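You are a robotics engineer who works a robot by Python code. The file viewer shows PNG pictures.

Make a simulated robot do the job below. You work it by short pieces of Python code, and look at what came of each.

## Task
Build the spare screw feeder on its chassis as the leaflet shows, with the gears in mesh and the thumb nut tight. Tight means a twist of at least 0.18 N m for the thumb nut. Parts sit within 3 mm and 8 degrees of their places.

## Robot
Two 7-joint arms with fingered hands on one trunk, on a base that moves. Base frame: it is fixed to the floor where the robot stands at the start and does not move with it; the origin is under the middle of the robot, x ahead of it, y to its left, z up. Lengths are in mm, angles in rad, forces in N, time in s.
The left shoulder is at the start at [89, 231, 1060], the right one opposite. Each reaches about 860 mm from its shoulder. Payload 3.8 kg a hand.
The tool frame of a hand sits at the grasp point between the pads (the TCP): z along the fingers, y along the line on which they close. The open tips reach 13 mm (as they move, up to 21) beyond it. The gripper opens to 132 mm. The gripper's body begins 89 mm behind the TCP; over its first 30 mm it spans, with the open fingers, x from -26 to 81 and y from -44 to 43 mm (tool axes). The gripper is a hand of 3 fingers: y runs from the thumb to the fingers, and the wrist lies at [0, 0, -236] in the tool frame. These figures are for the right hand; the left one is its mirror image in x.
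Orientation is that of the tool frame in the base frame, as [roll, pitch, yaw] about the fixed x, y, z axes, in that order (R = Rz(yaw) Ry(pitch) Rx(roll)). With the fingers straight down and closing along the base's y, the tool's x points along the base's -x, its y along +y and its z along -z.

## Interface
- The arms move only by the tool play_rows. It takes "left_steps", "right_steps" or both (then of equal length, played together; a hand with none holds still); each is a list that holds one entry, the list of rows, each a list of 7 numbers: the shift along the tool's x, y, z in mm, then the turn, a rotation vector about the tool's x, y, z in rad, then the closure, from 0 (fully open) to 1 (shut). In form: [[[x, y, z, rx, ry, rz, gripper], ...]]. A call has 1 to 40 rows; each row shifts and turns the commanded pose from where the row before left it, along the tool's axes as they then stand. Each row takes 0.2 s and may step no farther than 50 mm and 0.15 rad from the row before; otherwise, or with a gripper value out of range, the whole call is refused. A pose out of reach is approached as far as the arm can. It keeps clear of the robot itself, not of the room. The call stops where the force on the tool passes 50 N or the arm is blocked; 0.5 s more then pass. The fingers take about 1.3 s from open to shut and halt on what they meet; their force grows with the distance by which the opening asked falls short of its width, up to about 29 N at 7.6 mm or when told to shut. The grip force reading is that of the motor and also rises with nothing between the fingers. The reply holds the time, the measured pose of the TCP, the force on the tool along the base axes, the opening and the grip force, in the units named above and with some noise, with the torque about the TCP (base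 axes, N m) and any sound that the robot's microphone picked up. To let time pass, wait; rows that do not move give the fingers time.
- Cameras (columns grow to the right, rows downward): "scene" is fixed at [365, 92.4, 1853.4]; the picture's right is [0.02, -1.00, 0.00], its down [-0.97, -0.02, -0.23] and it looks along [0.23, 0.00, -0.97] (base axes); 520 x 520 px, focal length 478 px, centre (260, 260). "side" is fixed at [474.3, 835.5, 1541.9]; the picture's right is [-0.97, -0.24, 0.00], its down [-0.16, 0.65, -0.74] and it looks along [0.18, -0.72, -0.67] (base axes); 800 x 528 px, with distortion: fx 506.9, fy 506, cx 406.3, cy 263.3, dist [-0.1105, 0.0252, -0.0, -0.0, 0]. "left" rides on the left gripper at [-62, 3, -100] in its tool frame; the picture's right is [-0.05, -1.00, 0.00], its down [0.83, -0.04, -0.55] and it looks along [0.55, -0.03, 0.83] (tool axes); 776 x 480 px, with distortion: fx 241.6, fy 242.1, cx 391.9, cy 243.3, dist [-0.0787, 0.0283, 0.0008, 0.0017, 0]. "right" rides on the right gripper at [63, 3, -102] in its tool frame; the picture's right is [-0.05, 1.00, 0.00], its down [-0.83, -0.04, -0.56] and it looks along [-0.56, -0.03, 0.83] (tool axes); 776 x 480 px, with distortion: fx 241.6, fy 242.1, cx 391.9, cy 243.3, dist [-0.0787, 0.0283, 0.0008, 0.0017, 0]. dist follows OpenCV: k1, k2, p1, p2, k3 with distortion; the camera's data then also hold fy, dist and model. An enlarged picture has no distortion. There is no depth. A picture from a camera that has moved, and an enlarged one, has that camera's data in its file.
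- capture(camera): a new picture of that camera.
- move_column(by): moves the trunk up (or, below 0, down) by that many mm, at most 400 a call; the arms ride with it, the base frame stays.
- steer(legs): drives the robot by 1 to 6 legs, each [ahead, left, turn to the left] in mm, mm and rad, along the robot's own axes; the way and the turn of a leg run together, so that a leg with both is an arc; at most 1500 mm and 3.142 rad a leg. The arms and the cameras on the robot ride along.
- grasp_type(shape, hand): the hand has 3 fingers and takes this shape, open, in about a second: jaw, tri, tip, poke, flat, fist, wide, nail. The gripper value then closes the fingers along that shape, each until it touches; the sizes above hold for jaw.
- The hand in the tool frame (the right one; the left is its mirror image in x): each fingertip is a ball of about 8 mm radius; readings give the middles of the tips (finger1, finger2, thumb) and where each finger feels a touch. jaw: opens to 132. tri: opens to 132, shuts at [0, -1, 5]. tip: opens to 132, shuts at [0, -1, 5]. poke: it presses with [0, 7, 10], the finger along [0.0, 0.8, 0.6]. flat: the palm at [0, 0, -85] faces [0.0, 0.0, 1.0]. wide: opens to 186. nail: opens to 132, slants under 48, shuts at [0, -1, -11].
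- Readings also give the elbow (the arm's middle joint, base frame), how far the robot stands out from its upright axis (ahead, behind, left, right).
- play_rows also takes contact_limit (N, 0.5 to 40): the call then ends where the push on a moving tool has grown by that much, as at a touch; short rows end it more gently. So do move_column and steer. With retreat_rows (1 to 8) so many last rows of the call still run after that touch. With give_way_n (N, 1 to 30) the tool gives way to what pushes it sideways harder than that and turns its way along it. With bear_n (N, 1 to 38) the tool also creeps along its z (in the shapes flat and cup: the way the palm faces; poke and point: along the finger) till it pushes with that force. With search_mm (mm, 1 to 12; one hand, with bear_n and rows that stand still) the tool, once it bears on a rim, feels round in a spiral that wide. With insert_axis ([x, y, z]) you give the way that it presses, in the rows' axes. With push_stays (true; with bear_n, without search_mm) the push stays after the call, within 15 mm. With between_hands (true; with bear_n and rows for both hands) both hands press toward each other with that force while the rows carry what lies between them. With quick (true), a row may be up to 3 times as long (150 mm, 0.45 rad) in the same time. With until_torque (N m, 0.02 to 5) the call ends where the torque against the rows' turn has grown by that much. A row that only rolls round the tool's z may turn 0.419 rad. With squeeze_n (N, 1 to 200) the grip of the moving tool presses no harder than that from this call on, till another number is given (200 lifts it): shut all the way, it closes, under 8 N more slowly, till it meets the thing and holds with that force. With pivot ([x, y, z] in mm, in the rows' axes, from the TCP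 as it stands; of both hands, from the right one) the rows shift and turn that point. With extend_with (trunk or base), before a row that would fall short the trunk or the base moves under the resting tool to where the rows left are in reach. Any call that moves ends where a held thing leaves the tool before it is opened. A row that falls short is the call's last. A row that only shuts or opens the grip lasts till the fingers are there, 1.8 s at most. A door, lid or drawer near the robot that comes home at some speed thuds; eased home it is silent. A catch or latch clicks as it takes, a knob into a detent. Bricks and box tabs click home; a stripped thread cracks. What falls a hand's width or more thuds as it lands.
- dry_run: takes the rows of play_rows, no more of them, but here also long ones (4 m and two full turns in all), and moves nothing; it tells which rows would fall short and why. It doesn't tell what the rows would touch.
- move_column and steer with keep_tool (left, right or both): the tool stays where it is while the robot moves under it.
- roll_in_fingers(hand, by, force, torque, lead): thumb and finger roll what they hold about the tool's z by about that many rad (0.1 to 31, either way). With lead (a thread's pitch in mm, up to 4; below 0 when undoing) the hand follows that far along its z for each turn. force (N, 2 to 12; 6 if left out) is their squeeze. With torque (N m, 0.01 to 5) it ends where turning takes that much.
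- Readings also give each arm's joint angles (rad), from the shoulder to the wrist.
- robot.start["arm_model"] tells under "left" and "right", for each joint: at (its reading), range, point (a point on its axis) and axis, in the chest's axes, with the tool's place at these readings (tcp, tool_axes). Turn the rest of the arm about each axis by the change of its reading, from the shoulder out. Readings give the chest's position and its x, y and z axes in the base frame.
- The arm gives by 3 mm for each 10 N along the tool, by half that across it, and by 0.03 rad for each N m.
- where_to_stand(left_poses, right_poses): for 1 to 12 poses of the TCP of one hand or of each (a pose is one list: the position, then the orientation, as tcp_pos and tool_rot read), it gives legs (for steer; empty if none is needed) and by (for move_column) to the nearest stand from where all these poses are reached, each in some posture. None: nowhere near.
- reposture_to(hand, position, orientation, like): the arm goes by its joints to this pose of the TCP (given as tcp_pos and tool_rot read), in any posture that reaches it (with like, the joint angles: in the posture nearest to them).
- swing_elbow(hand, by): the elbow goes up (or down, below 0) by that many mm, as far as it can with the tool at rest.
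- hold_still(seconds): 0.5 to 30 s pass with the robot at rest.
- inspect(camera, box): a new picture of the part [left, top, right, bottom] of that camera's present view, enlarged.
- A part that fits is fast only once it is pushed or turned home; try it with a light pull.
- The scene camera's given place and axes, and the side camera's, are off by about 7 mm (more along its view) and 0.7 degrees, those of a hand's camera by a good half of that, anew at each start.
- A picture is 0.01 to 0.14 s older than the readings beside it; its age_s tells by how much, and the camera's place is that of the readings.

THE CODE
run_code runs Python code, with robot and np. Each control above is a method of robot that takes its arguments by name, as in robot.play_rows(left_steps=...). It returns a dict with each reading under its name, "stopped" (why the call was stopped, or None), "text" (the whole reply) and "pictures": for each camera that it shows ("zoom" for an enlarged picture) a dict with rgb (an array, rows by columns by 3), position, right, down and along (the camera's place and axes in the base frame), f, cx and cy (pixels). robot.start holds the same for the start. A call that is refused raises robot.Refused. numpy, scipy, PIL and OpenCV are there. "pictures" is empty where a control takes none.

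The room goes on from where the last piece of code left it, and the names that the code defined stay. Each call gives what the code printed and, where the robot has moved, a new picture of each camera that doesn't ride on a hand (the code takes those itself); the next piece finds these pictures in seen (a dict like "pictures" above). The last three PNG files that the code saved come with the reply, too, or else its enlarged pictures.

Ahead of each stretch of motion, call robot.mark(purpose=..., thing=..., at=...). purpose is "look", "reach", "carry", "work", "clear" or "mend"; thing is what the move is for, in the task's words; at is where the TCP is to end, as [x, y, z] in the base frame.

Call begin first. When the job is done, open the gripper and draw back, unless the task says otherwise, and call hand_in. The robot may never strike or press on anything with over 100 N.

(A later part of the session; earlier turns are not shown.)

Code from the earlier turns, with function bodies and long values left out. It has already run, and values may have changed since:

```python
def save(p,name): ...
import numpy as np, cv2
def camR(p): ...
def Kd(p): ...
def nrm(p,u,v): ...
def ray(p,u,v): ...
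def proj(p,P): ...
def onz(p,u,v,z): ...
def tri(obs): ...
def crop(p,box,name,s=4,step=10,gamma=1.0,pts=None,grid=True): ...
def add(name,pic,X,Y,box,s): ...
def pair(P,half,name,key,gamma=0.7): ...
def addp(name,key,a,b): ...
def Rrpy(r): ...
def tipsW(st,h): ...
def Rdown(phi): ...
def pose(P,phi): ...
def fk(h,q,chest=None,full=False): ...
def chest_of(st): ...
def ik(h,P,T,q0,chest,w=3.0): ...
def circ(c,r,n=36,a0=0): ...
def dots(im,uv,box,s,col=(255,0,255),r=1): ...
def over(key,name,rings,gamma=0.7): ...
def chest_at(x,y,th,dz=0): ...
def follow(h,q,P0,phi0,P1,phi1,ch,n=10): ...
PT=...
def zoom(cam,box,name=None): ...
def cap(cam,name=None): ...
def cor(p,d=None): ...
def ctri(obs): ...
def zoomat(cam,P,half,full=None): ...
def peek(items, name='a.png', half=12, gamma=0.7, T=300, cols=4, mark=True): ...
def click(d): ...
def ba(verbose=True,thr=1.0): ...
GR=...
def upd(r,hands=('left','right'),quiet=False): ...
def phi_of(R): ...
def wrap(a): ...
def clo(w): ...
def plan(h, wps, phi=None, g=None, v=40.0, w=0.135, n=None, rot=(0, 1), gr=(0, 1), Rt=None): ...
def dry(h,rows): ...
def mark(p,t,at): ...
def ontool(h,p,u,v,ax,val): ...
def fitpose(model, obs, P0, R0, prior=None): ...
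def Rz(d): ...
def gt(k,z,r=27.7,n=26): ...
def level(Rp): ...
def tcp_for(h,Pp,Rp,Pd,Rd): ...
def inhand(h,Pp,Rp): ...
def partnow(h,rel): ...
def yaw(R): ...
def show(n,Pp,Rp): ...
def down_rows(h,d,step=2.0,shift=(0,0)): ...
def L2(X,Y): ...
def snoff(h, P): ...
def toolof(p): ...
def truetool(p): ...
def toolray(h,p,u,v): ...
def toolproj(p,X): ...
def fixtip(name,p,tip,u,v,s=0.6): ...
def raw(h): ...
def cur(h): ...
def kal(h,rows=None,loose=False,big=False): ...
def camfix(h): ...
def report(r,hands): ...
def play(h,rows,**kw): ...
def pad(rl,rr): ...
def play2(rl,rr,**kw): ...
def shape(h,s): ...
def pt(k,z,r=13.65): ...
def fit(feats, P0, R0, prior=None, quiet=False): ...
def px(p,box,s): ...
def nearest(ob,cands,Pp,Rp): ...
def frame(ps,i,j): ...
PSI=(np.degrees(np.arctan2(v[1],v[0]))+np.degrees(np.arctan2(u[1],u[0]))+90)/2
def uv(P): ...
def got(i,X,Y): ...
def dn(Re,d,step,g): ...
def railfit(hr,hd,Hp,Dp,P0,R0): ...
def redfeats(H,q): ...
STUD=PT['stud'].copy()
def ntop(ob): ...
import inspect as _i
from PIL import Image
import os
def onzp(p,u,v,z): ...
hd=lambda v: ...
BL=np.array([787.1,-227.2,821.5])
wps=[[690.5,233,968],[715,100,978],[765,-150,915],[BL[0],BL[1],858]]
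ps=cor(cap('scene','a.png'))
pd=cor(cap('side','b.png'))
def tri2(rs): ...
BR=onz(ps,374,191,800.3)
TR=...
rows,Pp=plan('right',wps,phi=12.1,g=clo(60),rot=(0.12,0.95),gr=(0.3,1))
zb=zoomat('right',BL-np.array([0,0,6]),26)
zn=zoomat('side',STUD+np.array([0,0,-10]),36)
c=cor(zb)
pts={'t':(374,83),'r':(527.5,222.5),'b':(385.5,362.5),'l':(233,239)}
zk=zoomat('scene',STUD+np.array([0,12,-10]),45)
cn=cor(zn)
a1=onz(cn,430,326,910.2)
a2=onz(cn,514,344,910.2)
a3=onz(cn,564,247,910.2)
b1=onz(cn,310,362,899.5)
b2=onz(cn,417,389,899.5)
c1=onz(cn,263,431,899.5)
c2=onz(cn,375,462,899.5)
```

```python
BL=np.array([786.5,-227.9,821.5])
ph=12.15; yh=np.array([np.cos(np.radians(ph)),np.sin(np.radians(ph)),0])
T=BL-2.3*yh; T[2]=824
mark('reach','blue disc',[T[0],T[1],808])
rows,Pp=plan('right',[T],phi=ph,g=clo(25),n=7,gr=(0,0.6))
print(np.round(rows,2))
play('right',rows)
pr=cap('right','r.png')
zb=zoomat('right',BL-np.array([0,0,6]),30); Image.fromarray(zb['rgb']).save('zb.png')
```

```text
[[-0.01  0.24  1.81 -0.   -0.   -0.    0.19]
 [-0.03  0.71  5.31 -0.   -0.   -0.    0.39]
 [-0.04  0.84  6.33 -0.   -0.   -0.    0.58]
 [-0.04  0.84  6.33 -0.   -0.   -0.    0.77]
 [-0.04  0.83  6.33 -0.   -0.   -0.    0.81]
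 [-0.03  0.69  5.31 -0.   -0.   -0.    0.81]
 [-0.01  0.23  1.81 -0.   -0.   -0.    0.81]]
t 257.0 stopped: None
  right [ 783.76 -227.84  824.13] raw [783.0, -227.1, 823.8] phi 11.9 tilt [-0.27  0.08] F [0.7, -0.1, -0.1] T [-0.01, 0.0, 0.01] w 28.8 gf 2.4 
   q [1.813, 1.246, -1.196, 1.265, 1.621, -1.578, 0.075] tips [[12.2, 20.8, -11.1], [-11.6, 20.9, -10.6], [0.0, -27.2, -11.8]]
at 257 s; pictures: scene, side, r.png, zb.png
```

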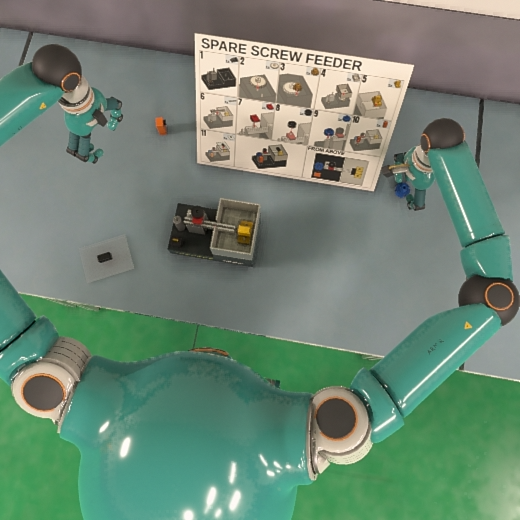

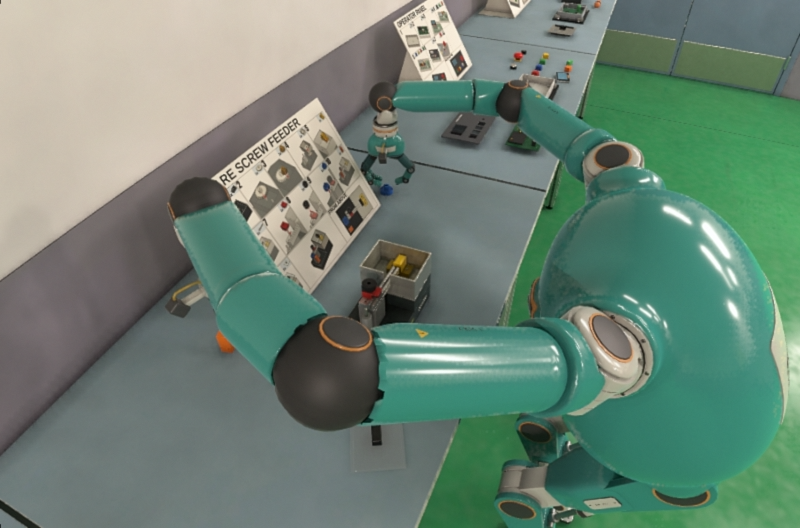

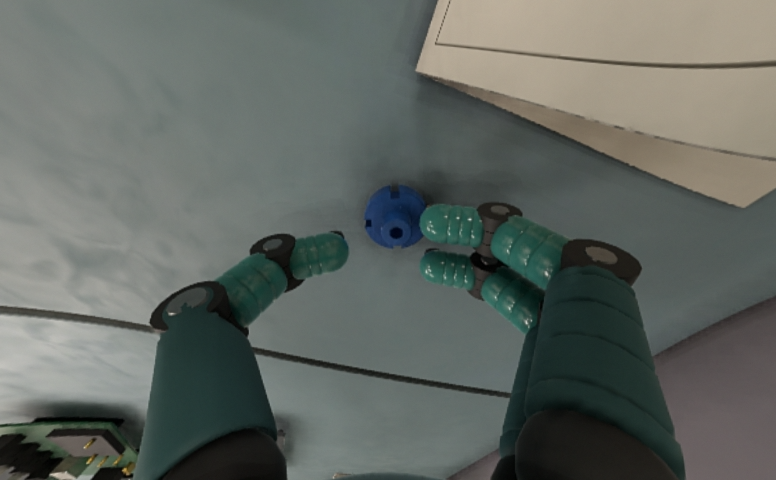

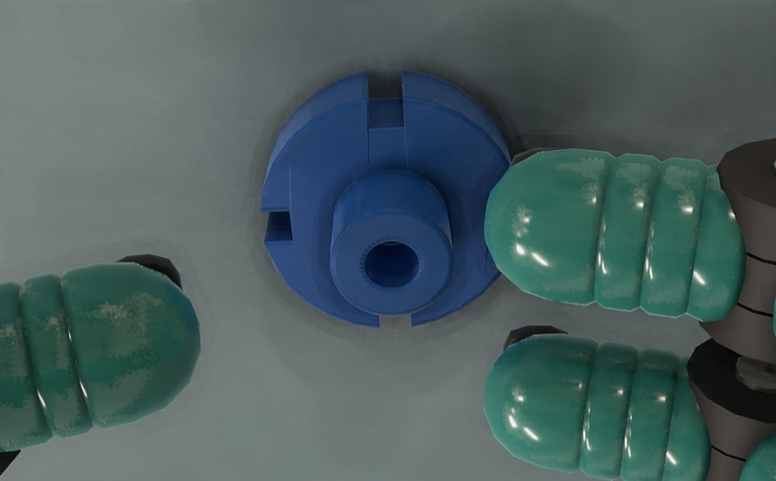

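```python
hb=ontool('right',zb,391,265,2,2.6); print(hb, onz(cor(zb),391,265,821.5))
g=clo(17)
sx,sy=float(np.clip(hb[0],-1.5,1.5)),float(np.clip(hb[1]-2.2,-1.5,1.5))
rows=[[sx/2,sy/2,2.5,0,0,0,g]]*2+[[0,0,2.5,0,0,0,g]]*3+[[0,0,1.2,0,0,0,g]]*5
play('right',rows,contact_limit=2.5)
zb=zoomat('right',BL-np.array([0,0,6]),30); Image.fromarray(zb['rgb']).save('zb.png')
zs=zoomat('side',BL-np.array([0,0,6]),45); Image.fromarray(zs['rgb']).save('zs.png')
```

```text
[-0.18  2.97  2.6 ] [ 786.72 -227.63  821.5 ]
t 259.8 stopped: stopped in row 10 (right hand): the force on the tool changed by as much as was asked; the commanded pose now lies on the row's line, as far along as the tool got
  right [ 784.17 -227.38  807.57] raw [783.9, -226.4, 807.4] phi 11.9 tilt [-0.27  0.1 ] F [1.0, 0.1, 0.3] T [-0.02, 0.01, 0.02] w 16.1 gf 0.1 
   q [1.841, 1.255, -1.267, 1.271, 1.649, -1.529, 0.075] tips [[11.6, 16.5, -10.8], [-11.6, 16.0, -10.7], [0.2, -17.4, -12.0]]
  > right_touch: [-, -, [-2.2, -10.6, -3.5]]
at 260 s; pictures: scene, side, zb.png, zs.png
```

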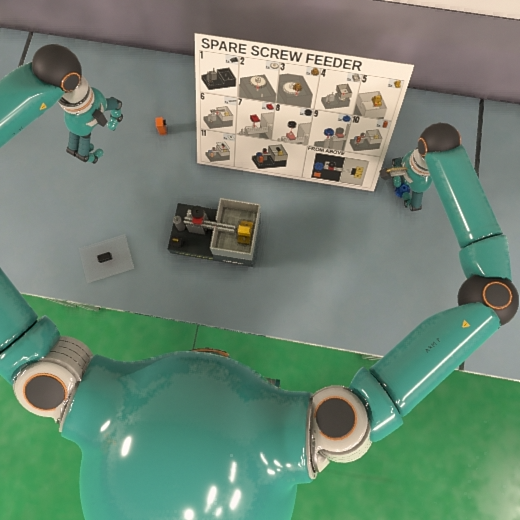

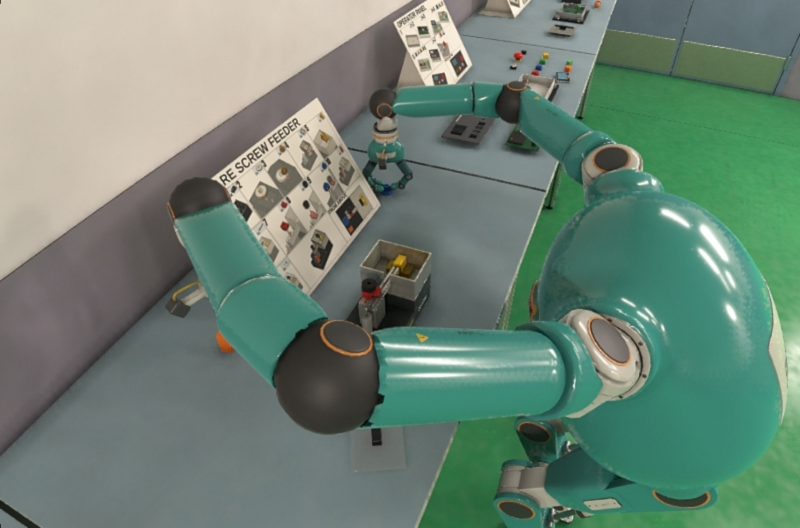

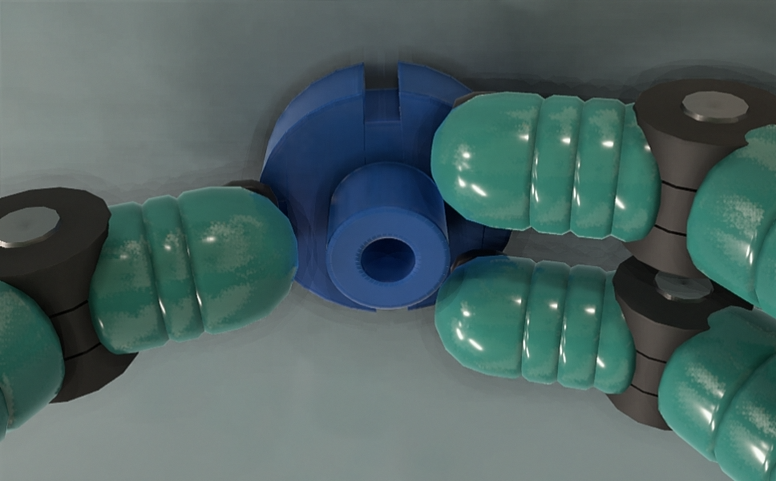

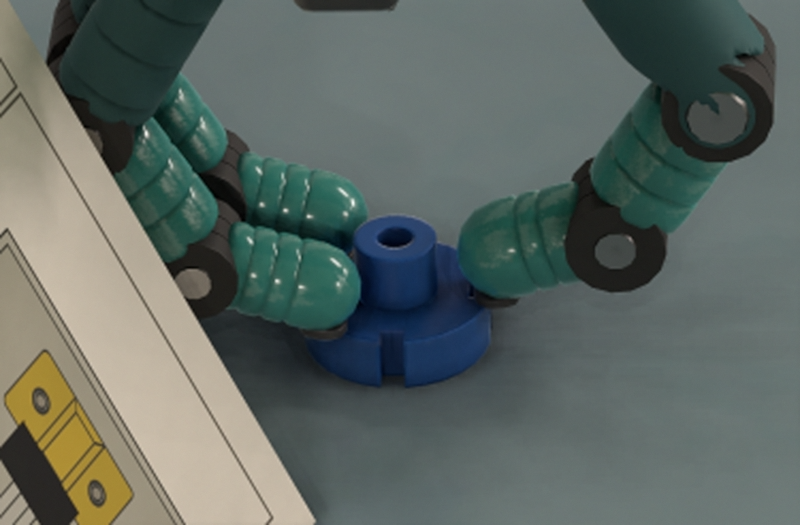

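```python
play('right',[[0,0,0,0,0,0,1.0]]*3,squeeze_n=8,bear_n=1.5)
zb=zoomat('right',BL-np.array([0,0,6]),30); Image.fromarray(zb['rgb']).save('zb.png')
zs=zoomat('side',BL-np.array([0,0,6]),45); Image.fromarray(zs['rgb']).save('zs.png')
```

```text
t 261.1 stopped: None
  right [ 784.07 -227.1   807.07] raw [784.0, -226.2, 806.9] phi 11.9 tilt [-0.24  0.1 ] F [0.4, -0.3, 0.9] T [-0.01, -0.04, 0.02] w 7.4 gf 7.7 
   q [1.84, 1.255, -1.265, 1.272, 1.648, -1.527, 0.075] tips [[11.6, 9.6, -10.3], [-12.2, 11.0, -11.2], [-0.5, -12.1, -12.8]]
  > left_mean force: [0.41, 0.45, 0.18]
  > right_mean force: [0.08, 0.2, 1.35]
  > right_touch: [[6.9, 6.7, -8.2], [-8.6, 5.6, -6.8], [0.5, -5.0, -11.7]]
at 261 s; pictures: scene, side, zb.png, zs.png
```

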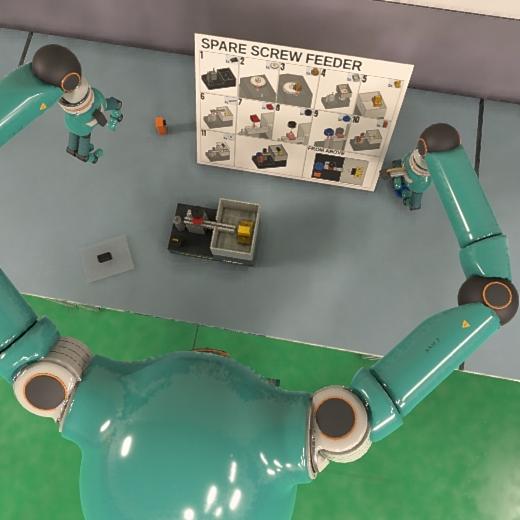

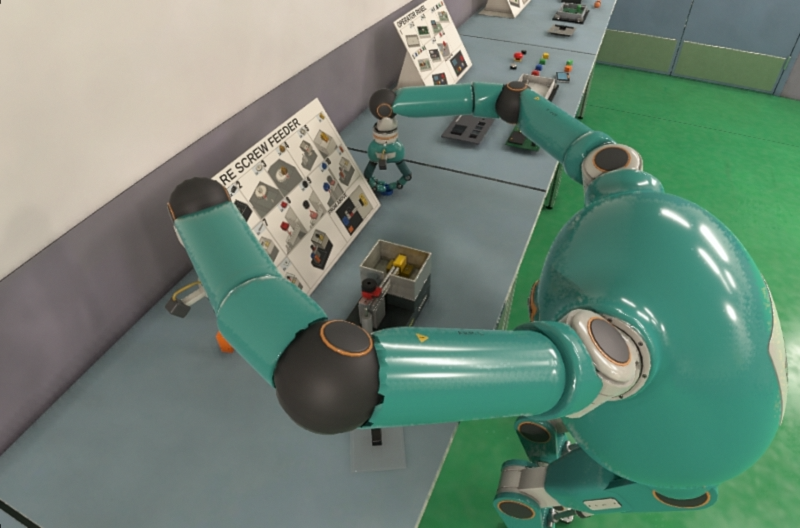

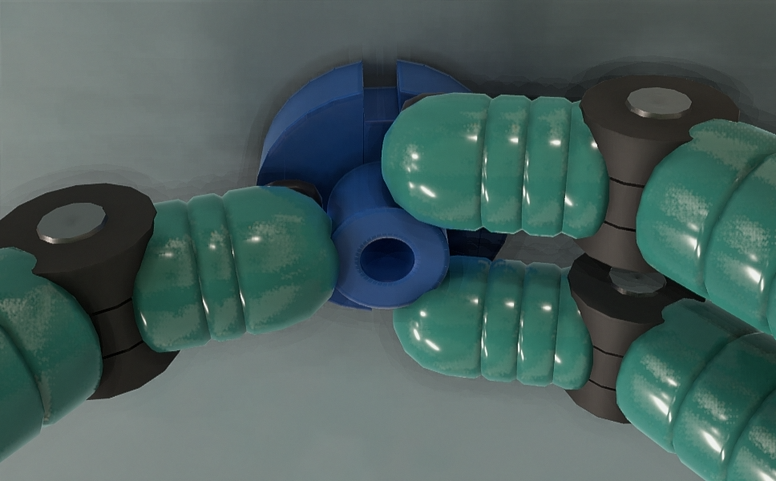

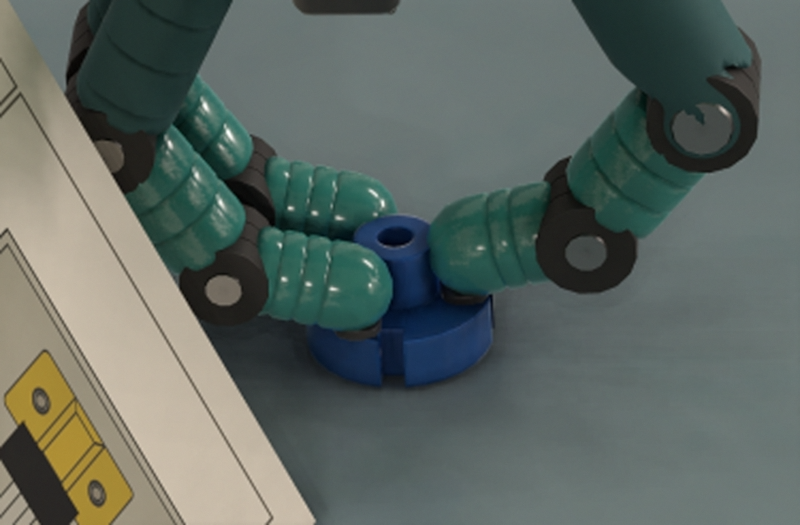

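```python
PO=np.array(PT['post']); ph=11.9-(12.15-PSI) if abs(PSI)>1 else None
print(PSI,ph)
if ph is None: ph=11.9-(12.15-np.degrees(PSI))
yh=np.array([np.cos(np.radians(ph)),np.sin(np.radians(ph)),0])
T=PO-2.3*yh; T[2]=929
P0=cur('right')[0]
mark('carry','blue disc',[T[0],T[1],902])
wps=[[P0[0],P0[1],834],[755,-200,892],[715,0,964],[T[0]+3,T[1]-22,964],T]
rows,Pp=plan('right',wps,phi=ph,g=1.0,v=34,rot=(0.15,0.8))
print(len(rows),np.round(Pp[:5],1),np.round(Pp[-6:],1)); dry('right',rows)
```

```text
-9.152325932784706 -9.402325932784704
25 [[ 784.1 -227.1  807.1]
 [ 784.1 -227.1  809.7]
 [ 784.1 -227.1  817.7]
 [ 784.1 -227.1  830.9]
 [ 780.7 -224.8  848.7]] [[684.9 232.7 964. ]
 [681.9 256.3 963.9]
 [680.2 268.7 951.1]
 [679.5 274.  939. ]
 [679.1 276.5 931.5]
 [679.  277.3 929. ]]
dry: every row is in reach
right fingertips at the last pose, as now bent (base frame): [[688.0, 286.0, 938.0], [685.0, 262.0, 938.0], [664.0, 278.0, 940.0]]
at 261 s; pictures: scene, side
```

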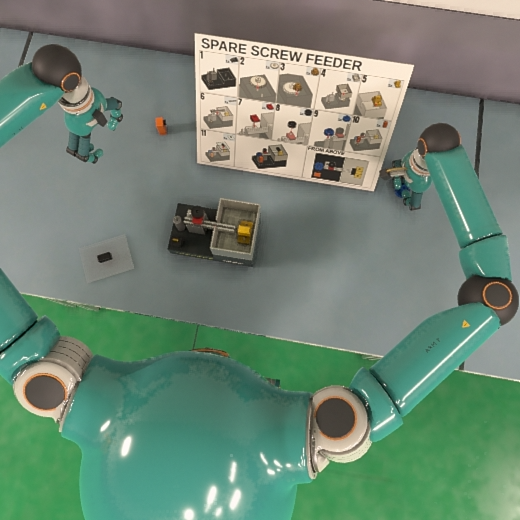

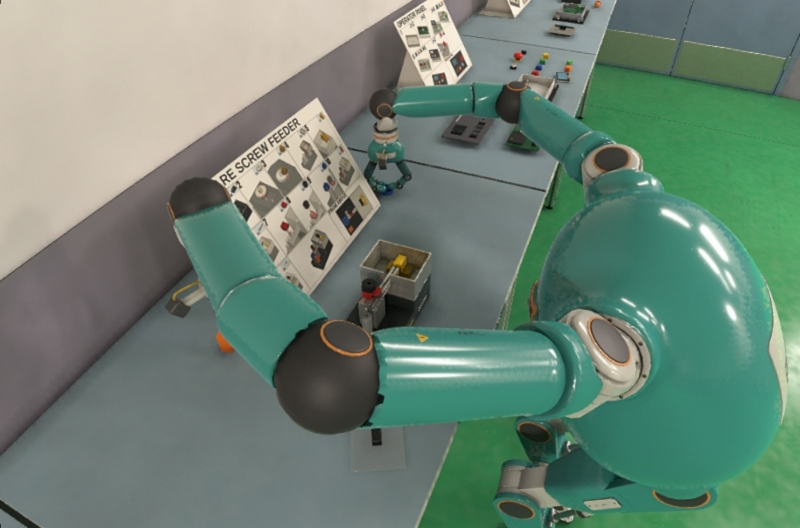

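```python
play('right',rows)
pr=cap('right','r.png')
zb=zoomat('right',PO+np.array([0,0,8]),36); Image.fromarray(zb['rgb']).save('zb.png')
zs=zoomat('side',PO+np.array([0,0,10]),40); Image.fromarray(zs['rgb']).save('zs.png')
```

```text
t 266.6 stopped: None
  right [677.11 276.4  926.95] raw [676.6, 276.2, 926.7] phi -9.0 tilt [ 0.27 -0.12] F [-0.2, -0.1, -0.3] T [-0.01, 0.0, 0.0] w 5.7 gf 8.4 
   q [2.36, 0.398, -1.272, 1.438, 1.813, -1.66, 1.574] tips [[11.6, 9.6, -10.3], [-12.2, 10.5, -10.6], [-0.3, -12.5, -12.3]]
  > right_touch: [[7.2, 5.5, -8.5], [-7.5, 4.7, -7.7], [0.9, -5.6, -12.0]]
at 267 s; pictures: scene, side, r.png, zb.png, zs.png
```

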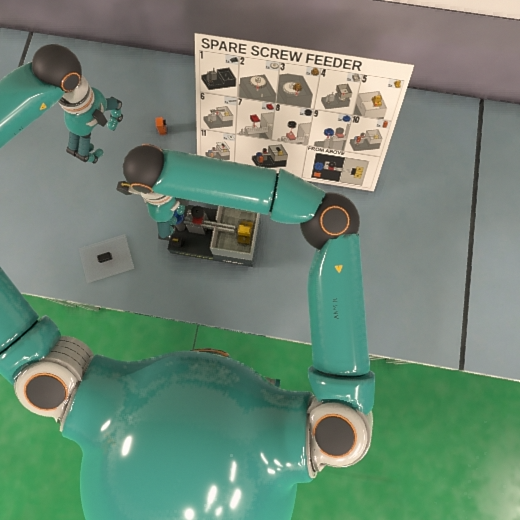

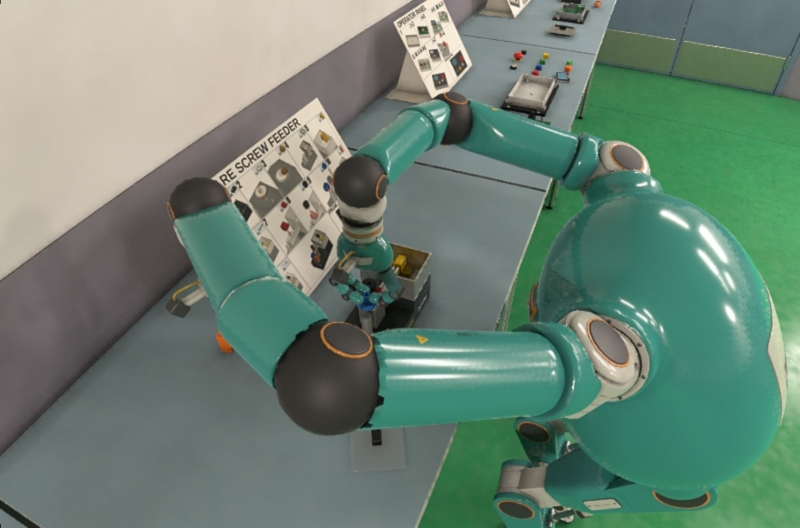

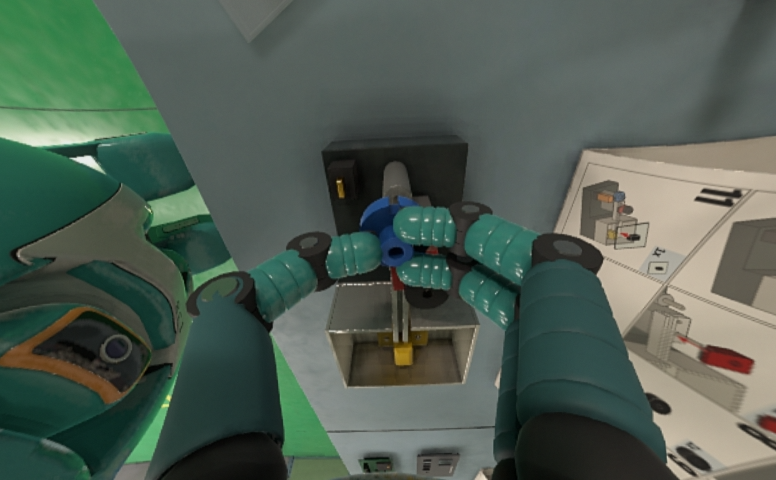

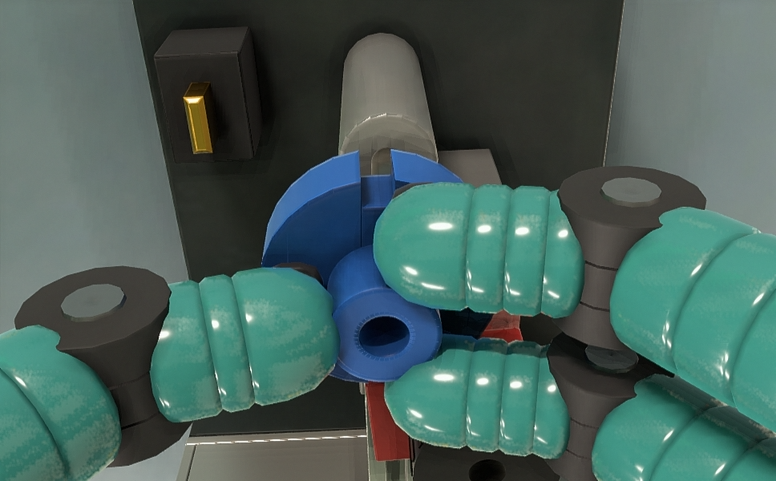

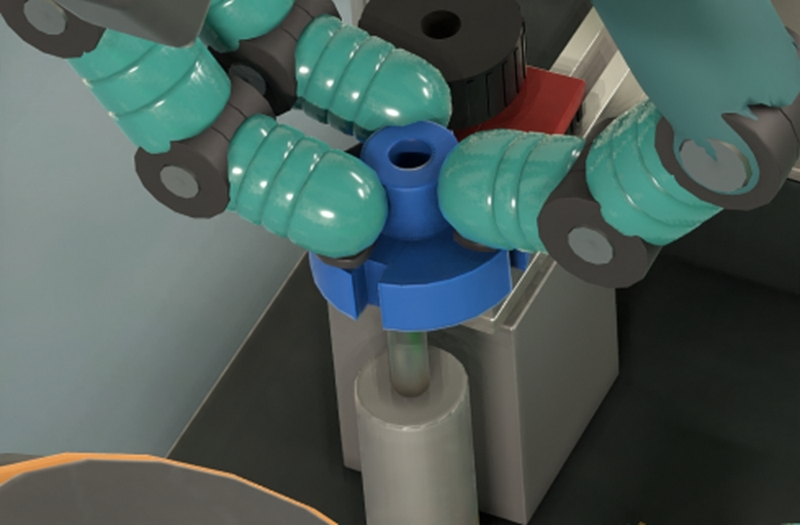

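```python
print({k:np.round(uv(v),1).tolist() for k,v in PT.items() if abs(uv(v)[0])<160 and abs(uv(v)[1])<70})
zb2=zoomat('right',PO+np.array([0,0,12]),20); Image.fromarray(zb2['rgb']).save('zb.png')
zs2=zoomat('side',PO+np.array([0,0,12]),26); Image.fromarray(zs2['rgb']).save('zs.png')
zc2=zoomat('scene',PO+np.array([0,0,12]),36); Image.fromarray(zc2['rgb']).save('zc.png')
```

```text
{'bt_bl': [-146.8, 54.2, 839.5], 'bt_fl': [-146.7, -54.1, 839.6], 'bb_fl': [-146.4, -54.2, 803.9], 'bb_fr': [41.6, -54.2, 803.3], 'w_bl': [-42.3, 54.6, 868.3], 'w_br': [41.8, 54.7, 868.2], 'w_fr': [41.9, -54.5, 868.2], 'w_fl': [-42.3, -54.6, 868.5], 'pinB': [1.1, 12.0, 860.1], 'pinS': [1.1, -26.5, 860.0], 'stud': [-82.7, 15.1, 919.9], 'dowel': [-100.7, 15.1, 894.9], 'post': [-127.6, 0.2, 909.9], 'k_bl': [-107.5, 25.7, 887.9], 'k_fl': [-107.5, -7.7, 888.1], 'k_fr': [-70.9, -7.8, 887.8], 'tab': [-127.4, -37.5, 869.5], 'k_fr0': [-70.7, -7.6, 839.9], 'H0': [-42.4, -56.3, 939.3], 'HB0': [-42.5, -56.3, 887.3], 'H1': [-42.2, 53.7, 939.2], 'HB1': [-42.3, 53.7, 887.2], 'H2': [42.8, 53.6, 939.0], 'HB2': [42.7, 53.5, 887.0], 'H3': [42.6, -56.4, 939.1], 'HB3': [42.5, -56.5, 887.1], 'hp1': [17.8, 15.4, 884.9], 'hp2': [17.8, -14.6, 884.9], 'HH0': [-42.4, -54.6, 917.6], 'HH1': [-42.7, 54.8, 917.7], 'HH2': [42.0, 55.2, 917.7], 'HH3': [42.2, -54.2, 917.9], 'sl1': [-42.6, 6.8, 917.8], 'sl2': [-42.5, -6.6, 917.9], 'nut1': [-83.2, 15.0, 928.2], 'nut2': [-82.5, 15.3, 924.6]}
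at 267 s; pictures: zb.png, zs.png, zc.png
```

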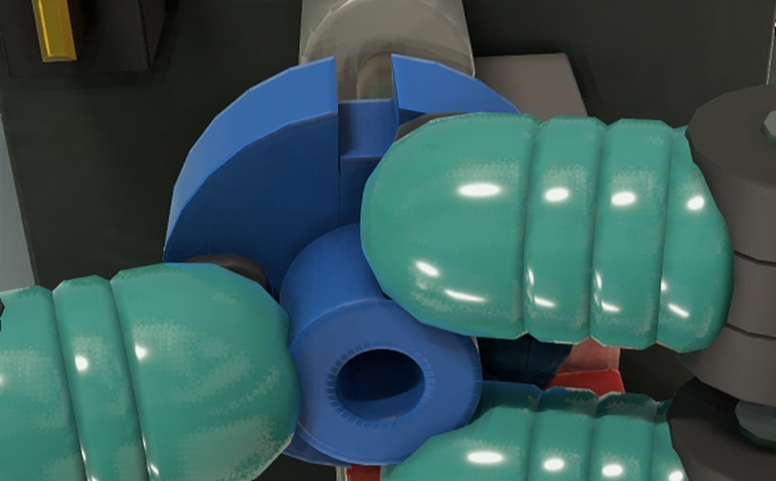

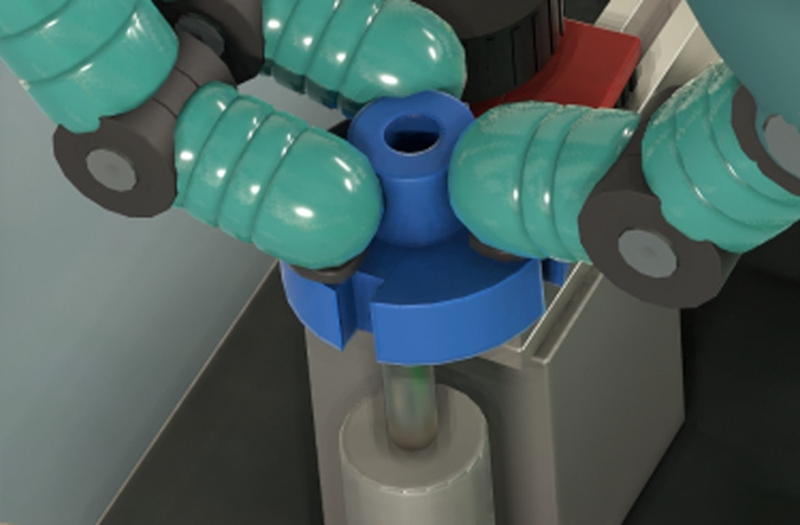

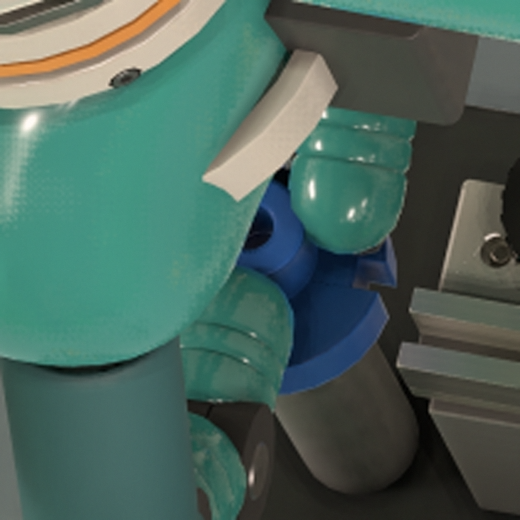

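```python
from scipy.optimize import least_squares
from scipy.spatial.transform import Rotation as Rot
def rr_(p,u,v):
    o,d=ray(p,u,v); return np.array(o,float),np.array(d,float)/np.linalg.norm(d)
def fit2(pf,wf,P0,yaw0,tiltsig=3.0,camsig=0.7):
    # pf: (cam,pic,u,v,partpoint,sigma); wf: (cam,pic,u,v,worldpoint,sigma)
    cams=sorted({f[0] for f in pf+wf}); 
    pf=[(f[0],)+rr_(cor(f[1]),f[2],f[3])+(np.array(f[4],float),f[5]) for f in pf]
    wf=[(f[0],)+rr_(cor(f[1]),f[2],f[3])+(np.array(f[4],float),f[5]) for f in wf]
    R0=Rot.from_euler('z',yaw0,degrees=True)
    def res(x,show=False):
        Rm=(Rot.from_rotvec(np.radians(x[3:6]))*R0).as_matrix(); out=[]
        dc={c:x[6+3*i:9+3*i] for i,c in enumerate(cams)}
        for kind,fs in (('p',pf),('w',wf)):
            for c,o,d,q,s in fs:
                X=x[:3]+Rm@q if kind=='p' else q
                e=X-o-dc[c]; e=e-d*(e@d); out+=list(e/s)
                if show: print('  ',kind,c,np.round(q,1),round(np.linalg.norm(e),2))
        for c in cams: out+=list(dc[c]/(camsig if c in('left','right') else 0.2))
        out+=list(x[3:5]/tiltsig)
        return np.array(out)
    s=least_squares(res,np.r_[P0,0,0,0,np.zeros(3*len(cams))]); res(s.x,True)
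    C=np.linalg.inv(s.jac.T@s.jac); x=s.x
    Rm=(Rot.from_rotvec(np.radians(x[3:6]))*R0).as_matrix()
    print('pos',np.round(x[:3],2),'+-',np.round(np.sqrt(np.diag(C))[:6],2),'yaw',round(hd(Rm[:,0]),2),'z axis',np.round(Rm[:,2],3),{c:np.round(x[6+3*i:9+3*i],2) for i,c in enumerate(cams)})
    return x[:3],Rm
ro,hw,hh,ht=16.65,2.15,10.0,21.1
pf=[('right',zb2,335,57,(ro,hw,0),.2),('right',zb2,392,54,(ro,-hw,0),.2),('right',zb2,338,112,(ro,hw,hh),.2),('right',zb2,398,108,(ro,-hw,hh),.2),('right',zb2,380,386,(0,0,ht),.15),
('side',zs2,335,288,(ro,-hw,hh),.2),('side',zs2,342,350,(ro,-hw,0),.2),('side',zs2,371,303,(ro,hw,hh),.2),('side',zs2,376,362,(ro,hw,0),.2),('side',zs2,412,134,(0,0,ht),.15),('side',zs2,544,313,(hw,ro,0),.3),
('scene',zc2,379,292,(-ro,hw,hh),.3),('scene',zc2,389,317,(-ro,hw,0),.3),('scene',zc2,252,226,(0,0,ht),.5)]
wf=[('right',zb,200,124,PT['tab'],.4),('right',zb,487,472,[STUD[0],STUD[1],924.5],.4),('side',zs2,413,436,[PO[0],PO[1],895],.3),('right',zb2,388,70,[PO[0],PO[1],895],.5),('scene',zc2,496,250,PT['dowel'],.5)]
Pp,Rp=fit2(pf,wf,[PO[0],PO[1],920],81)
print('offset to pin',PO[:2]-Pp[:2])
```

```text
p right [16.6  2.2  0. ] 0.13
   p right [16.6 -2.2  0. ] 0.05
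   p right [16.6  2.2 10. ] 0.11
   p right [16.6 -2.2 10. ] 0.09
   p right [ 0.   0.  21.1] 0.1
   p side [16.6 -2.2 10. ] 0.35
   p side [16.6 -2.2  0. ] 0.19
   p side [16.6  2.2 10. ] 0.28
   p side [16.6  2.2  0. ] 0.03
   p side [ 0.   0.  21.1] 0.11
   p side [ 2.2 16.6  0. ] 0.08
   p scene [-16.6   2.2  10. ] 0.11
   p scene [-16.6   2.2   0. ] 0.14
   p scene [ 0.   0.  21.1] 0.28
   w right [644.  282.7 869.5] 0.35
   w right [688.8 230.2 924.5] 0.58
   w side [681.3 277.  895. ] 1.58
   w right [681.3 277.  895. ] 1.3
   w scene [691.7 248.  894.9] 0.9
pos [678.66 274.71 921.25] +- [0.19 0.23 0.32 0.65 0.5  0.51] yaw 79.66 z axis [ 0.02 -0.01  1.  ] {'right': array([-0.85, -1.96,  0.82]), 'scene': array([-0.  , -0.06, -0.01]), 'side': array([-0.02, -0.44,  0.37])}
offset to pin [2.6  2.25]
at 267 s; pictures: none, as the robot has not moved
```

```python
for nm,p,u,v in (('side',zs2,413,436),('right',zb2,388,70)):
    o,d=rr_(cor(p),u,v); t=((PO[:2]-o[:2])@d[:2])/(d[:2]@d[:2]); X=o+d*t; print(nm,np.round(X,2),np.round(X[:2]-PO[:2],2))
for zsh in (892,893):
    wf=[('right',zb,200,124,PT['tab'],.4),('right',zb,487,472,[STUD[0],STUD[1],924.5],.4),('side',zs2,413,436,[PO[0],PO[1],zsh],.3),('right',zb2,388,70,[PO[0],PO[1],zsh],.5)]
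    Pp,Rp=fit2(pf,wf,[PO[0],PO[1],920],81)
    print('offset to pin',PO[:2]-Pp[:2])
peek([('right','HH0'),('right','HH1'),('right','HH2'),('right','HH3'),('right','bt_bl'),('right','bt_fl'),('right','tab'),('right','nut2')],half=8)
```

```text
side [681.39 277.02 891.83] [0.13 0.05]
right [682.23 276.84 886.24] [ 0.97 -0.12]
   p right [16.6  2.2  0. ] 0.13
   p right [16.6 -2.2  0. ] 0.06
   p right [16.6  2.2 10. ] 0.08
   p right [16.6 -2.2 10. ] 0.07
   p right [ 0.   0.  21.1] 0.03
   p side [16.6 -2.2 10. ] 0.34
   p side [16.6 -2.2  0. ] 0.16
   p side [16.6  2.2 10. ] 0.28
   p side [16.6  2.2  0. ] 0.06
   p side [ 0.   0.  21.1] 0.11
   p side [ 2.2 16.6  0. ] 0.05
   p scene [-16.6   2.2  10. ] 0.06
   p scene [-16.6   2.2   0. ] 0.12
   p scene [ 0.   0.  21.1] 0.37
   w right [644.  282.7 869.5] 0.54
   w right [688.8 230.2 924.5] 0.25
   w side [681.3 277.  892. ] 0.09
   w right [681.3 277.  892. ] 0.58
pos [678.73 274.93 920.72] +- [0.19 0.23 0.33 0.65 0.5  0.51] yaw 79.98 z axis [ 0.02 -0.01  1.  ] {'right': array([-0.85, -1.58,  0.66]), 'scene': array([0.  , 0.04, 0.01]), 'side': array([-0.12, -0.06,  0.02])}
offset to pin [2.53 2.04]
   p right [16.6  2.2  0. ] 0.13
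   p right [16.6 -2.2  0. ] 0.05
   p right [16.6  2.2 10. ] 0.09
   p right [16.6 -2.2 10. ] 0.07
   p right [ 0.   0.  21.1] 0.05
   p side [16.6 -2.2 10. ] 0.35
   p side [16.6 -2.2  0. ] 0.17
   p side [16.6  2.2 10. ] 0.28
   p side [16.6  2.2  0. ] 0.05
   p side [ 0.   0.  21.1] 0.11
   p side [ 2.2 16.6  0. ] 0.05
   p scene [-16.6   2.2  10. ] 0.06
   p scene [-16.6   2.2   0. ] 0.12
   p scene [ 0.   0.  21.1] 0.33
   w right [644.  282.7 869.5] 0.45
   w right [688.8 230.2 924.5] 0.35
   w side [681.3 277.  893. ] 0.58
   w right [681.3 277.  893. ] 0.81
pos [678.71 274.88 920.94] +- [0.19 0.23 0.33 0.65 0.5  0.51] yaw 79.89 z axis [ 0.02 -0.01  1.  ] {'right': array([-0.85, -1.69,  0.72]), 'scene': array([0.02, 0.04, 0.01]), 'side': array([-0.08, -0.19,  0.14])}
offset to pin [2.55 2.09]
at 267 s; pictures: a.png
```

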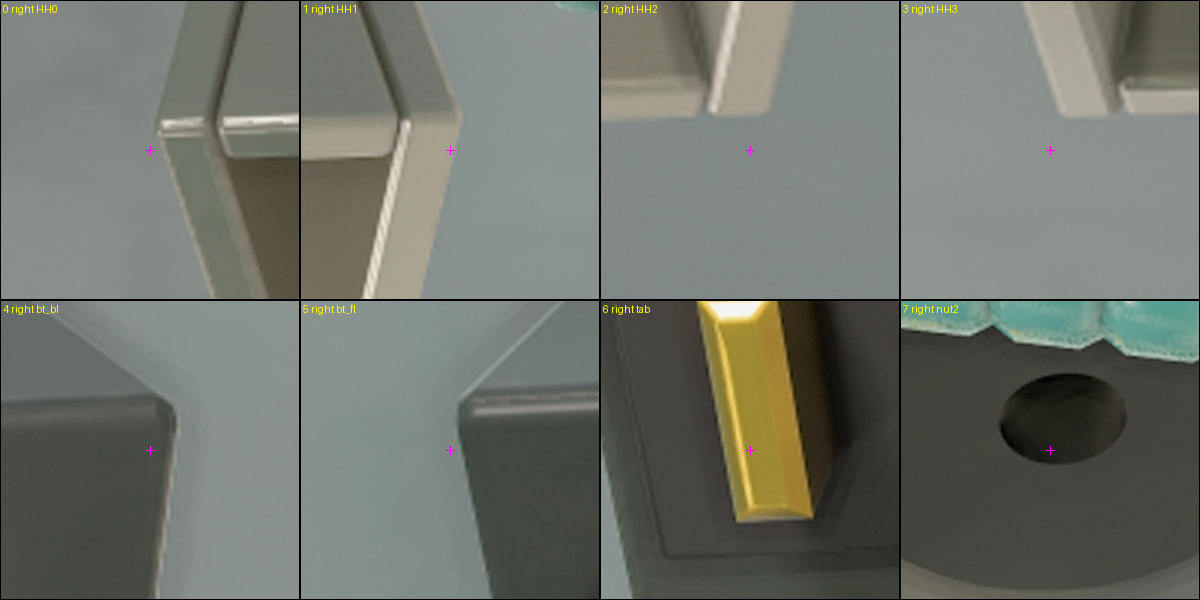

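```python
def corr_rows(h,Pp,Rp,Pd,Rd,n=3,g=None):
    Pt,Rt=cur(h); g=GR[h] if g is None else g
    Rw=Rd@Rp.T; Pn=Pd+Rw@(Pt-Pp); rv=Rot.from_matrix(Rw).as_rotvec()
    rows=[];Rc=Rt.copy()
    for i in range(n):
        rows.append([float(x) for x in Rc.T@((Pn-Pt)/n)]+[float(x) for x in Rc.T@(rv/n)]+[g]); Rc=Rot.from_rotvec(rv/n).as_matrix()@Rc
    return rows
wf=[('right',zb,200,124,PT['tab'],.4),('right',zb,487,472,[STUD[0],STUD[1],924.5],.4),('side',zs2,413,436,[PO[0],PO[1],891.9],.3)]
Pp,Rp=fit2(pf,wf,[PO[0],PO[1],920],81)
Rd=Rot.from_euler('z',PSI+90,degrees=True).as_matrix()
rows=corr_rows('right',Pp,Rp,np.array([PO[0],PO[1],912.5]),Rd,3); print(np.round(rows,3))
play('right',rows)
zb2=zoomat('right',PO+np.array([0,0,6]),20); Image.fromarray(zb2['rgb']).save('zb.png')
zs2=zoomat('side',PO+np.array([0,0,4]),26); Image.fromarray(zs2['rgb']).save('zs.png')
zc2=zoomat('scene',PO+np.array([0,0,4]),36); Image.fromarray(zc2['rgb']).save('zc.png')
```

```text
p right [16.6  2.2  0. ] 0.12
   p right [16.6 -2.2  0. ] 0.06
   p right [16.6  2.2 10. ] 0.07
   p right [16.6 -2.2 10. ] 0.08
   p right [ 0.   0.  21.1] 0.02
   p side [16.6 -2.2 10. ] 0.34
   p side [16.6 -2.2  0. ] 0.16
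   p side [16.6  2.2 10. ] 0.28
   p side [16.6  2.2  0. ] 0.06
   p side [ 0.   0.  21.1] 0.1
   p side [ 2.2 16.6  0. ] 0.06
   p scene [-16.6   2.2  10. ] 0.06
   p scene [-16.6   2.2   0. ] 0.11
   p scene [ 0.   0.  21.1] 0.36
   w right [644.  282.7 869.5] 0.61
   w right [688.8 230.2 924.5] 0.27
   w side [681.3 277.  891.9] 0.07
pos [678.76 274.95 920.66] +- [0.19 0.24 0.33 0.65 0.5  0.51] yaw 79.97 z axis [ 0.02 -0.01  1.  ] {'right': array([-0.8 , -1.51,  0.68]), 'scene': array([0.01, 0.04, 0.01]), 'side': array([-0.1 , -0.02, -0.01])}
[[ 0.81  0.66  2.74 -0.01 -0.   -0.01  1.  ]
 [ 0.82  0.64  2.74 -0.01 -0.   -0.01  1.  ]
 [ 0.82  0.63  2.74 -0.01 -0.   -0.01  1.  ]]
t 267.6 stopped: None
  right [679.21 278.57 918.85] raw [678.7, 279.0, 919.5] phi -8.1 tilt [ 1.21 -0.95] F [-0.6, 0.7, -0.2] T [-0.04, 0.0, 0.0] w 5.7 gf 7.9 
   q [2.356, 0.382, -1.285, 1.431, 1.791, -1.656, 1.56] tips [[11.6, 9.6, -10.3], [-12.1, 10.6, -11.4], [-0.3, -12.5, -12.3]]
  > right_touch: [[6.7, 6.0, -9.3], [-7.5, 4.6, -8.1], [-0.2, -5.8, -10.6]]
at 268 s; pictures: scene, side, zb.png, zs.png, zc.png
```

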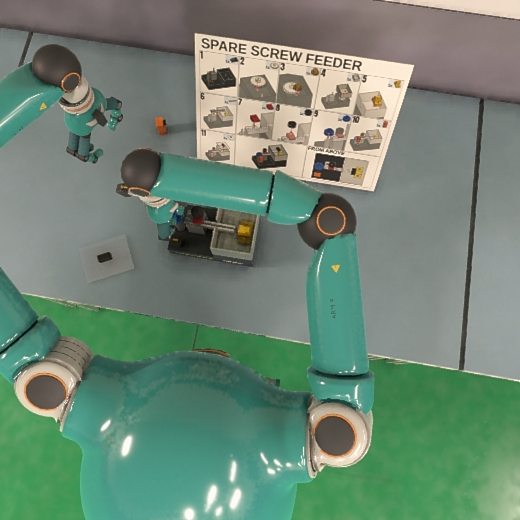

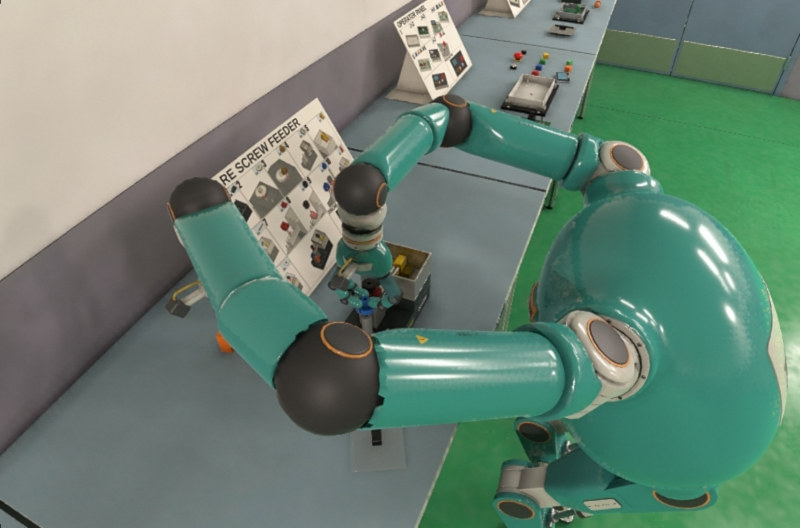

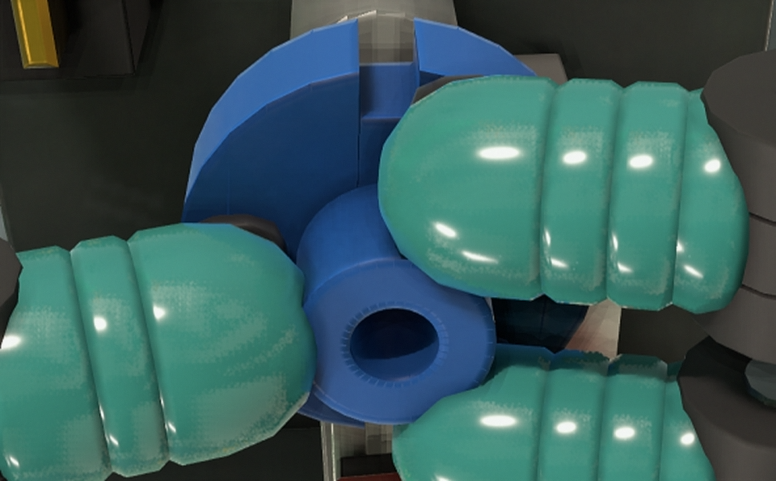

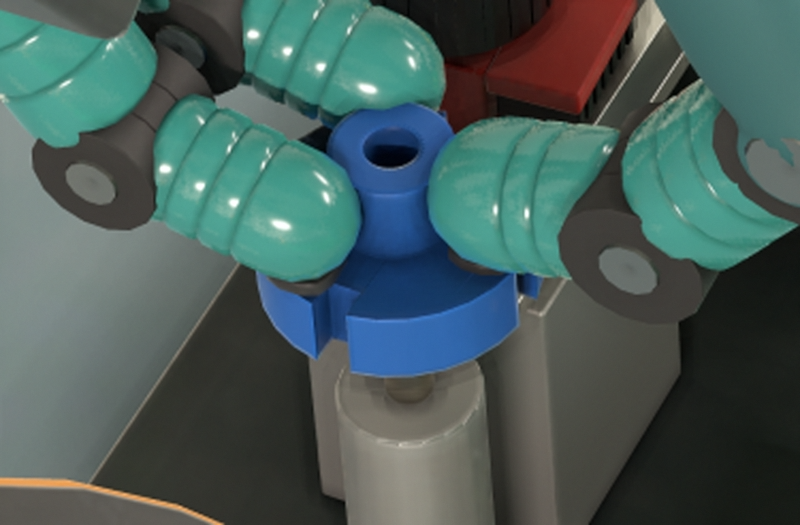

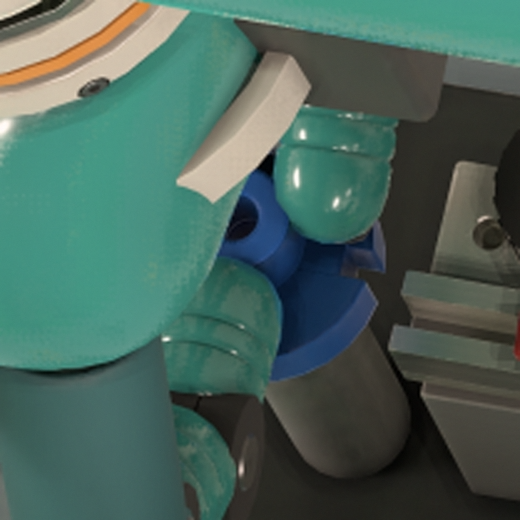

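```python
pf=[('right',zb2,357,19,(ro,hw,0),.2),('right',zb2,414,17,(ro,-hw,0),.2),('right',zb2,359,74,(ro,hw,hh),.2),('right',zb2,419,71,(ro,-hw,hh),.2),('right',zb2,394,346,(0,0,ht),.15),
('side',zs2,312,298,(ro,-hw,hh),.2),('side',zs2,316,360,(ro,-hw,0),.2),('side',zs2,347,314,(ro,hw,hh),.2),('side',zs2,351,373,(ro,hw,0),.2),('side',zs2,391,150,(0,0,ht),.15),('side',zs2,518,326,(hw,ro,0),.3),
('scene',zc2,366,281,(-ro,hw,hh),.3),('scene',zc2,378,305,(-ro,hw,0),.3),('scene',zc2,236,217,(0,0,ht),.5)]
wf=[('side',zs2,410,389,[PO[0],PO[1],891.9],.3)]
Pp,Rp=fit2(pf,wf,[PO[0],PO[1],912],81,camsig=2)
print('offset',PO[:2]-Pp[:2])
```

```text
p right [16.6  2.2  0. ] 0.14
   p right [16.6 -2.2  0. ] 0.11
   p right [16.6  2.2 10. ] 0.13
   p right [16.6 -2.2 10. ] 0.13
   p right [ 0.   0.  21.1] 0.08
   p side [16.6 -2.2 10. ] 0.51
   p side [16.6 -2.2  0. ] 0.24
   p side [16.6  2.2 10. ] 0.22
   p side [16.6  2.2  0. ] 0.11
   p side [ 0.   0.  21.1] 0.34
   p side [ 2.2 16.6  0. ] 0.19
   p scene [-16.6   2.2  10. ] 0.03
   p scene [-16.6   2.2   0. ] 0.2
   p scene [ 0.   0.  21.1] 0.23
   w side [681.3 277.  891.9] 0.12
pos [681.19 276.63 911.91] +- [0.21 0.28 0.36 0.68 0.51 0.54] yaw 78.97 z axis [-0. -0.  1.] {'right': array([-0.1 , -1.58,  0.84]), 'scene': array([ 0.1 , -0.01,  0.03]), 'side': array([-0.07, -0.  , -0.01])}
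offset [0.07 0.34]
at 268 s; pictures: none, as the robot has not moved
```

```python
Pt,Rt=cur('right')
rows=[[float(x) for x in Rt.T@np.array([0.05,0.3,-0.8])]+[0,0,0,1.0]]+dn(Rt,3.6,1.2,1.0)+dn(Rt,13,2.6,1.0)+dn(Rt,4.8,1.2,1.0)
play('right',rows,contact_limit=3)
zb2=zoomat('right',PO+np.array([0,0,-8]),28); Image.fromarray(zb2['rgb']).save('zb.png')
zs2=zoomat('side',PO+np.array([0,0,-8]),30); Image.fromarray(zs2['rgb']).save('zs.png')
```

```text
t 270.9 stopped: stopped in row 13 (right hand): the force on the tool changed by as much as was asked; the commanded pose now lies on the row's line, as far along as the tool got
  right [679.17 278.01 899.6 ] raw [679.2, 278.3, 899.2] phi -8.1 tilt [ 1.12 -0.89] F [-0.3, -0.2, 1.1] T [-0.03, -0.01, 0.02] w 4.6 gf 7.5 
   q [2.307, 0.375, -1.309, 1.456, 1.756, -1.62, 1.571] tips [[12.5, 9.4, -10.9], [-12.6, 10.2, -11.5], [-0.3, -12.5, -12.3]]
  > right_touch: [[7.3, 4.6, -6.5], [-7.1, 4.9, -7.1], [0.5, -5.8, -11.4]]
at 271 s; pictures: scene, side, zb.png, zs.png
```

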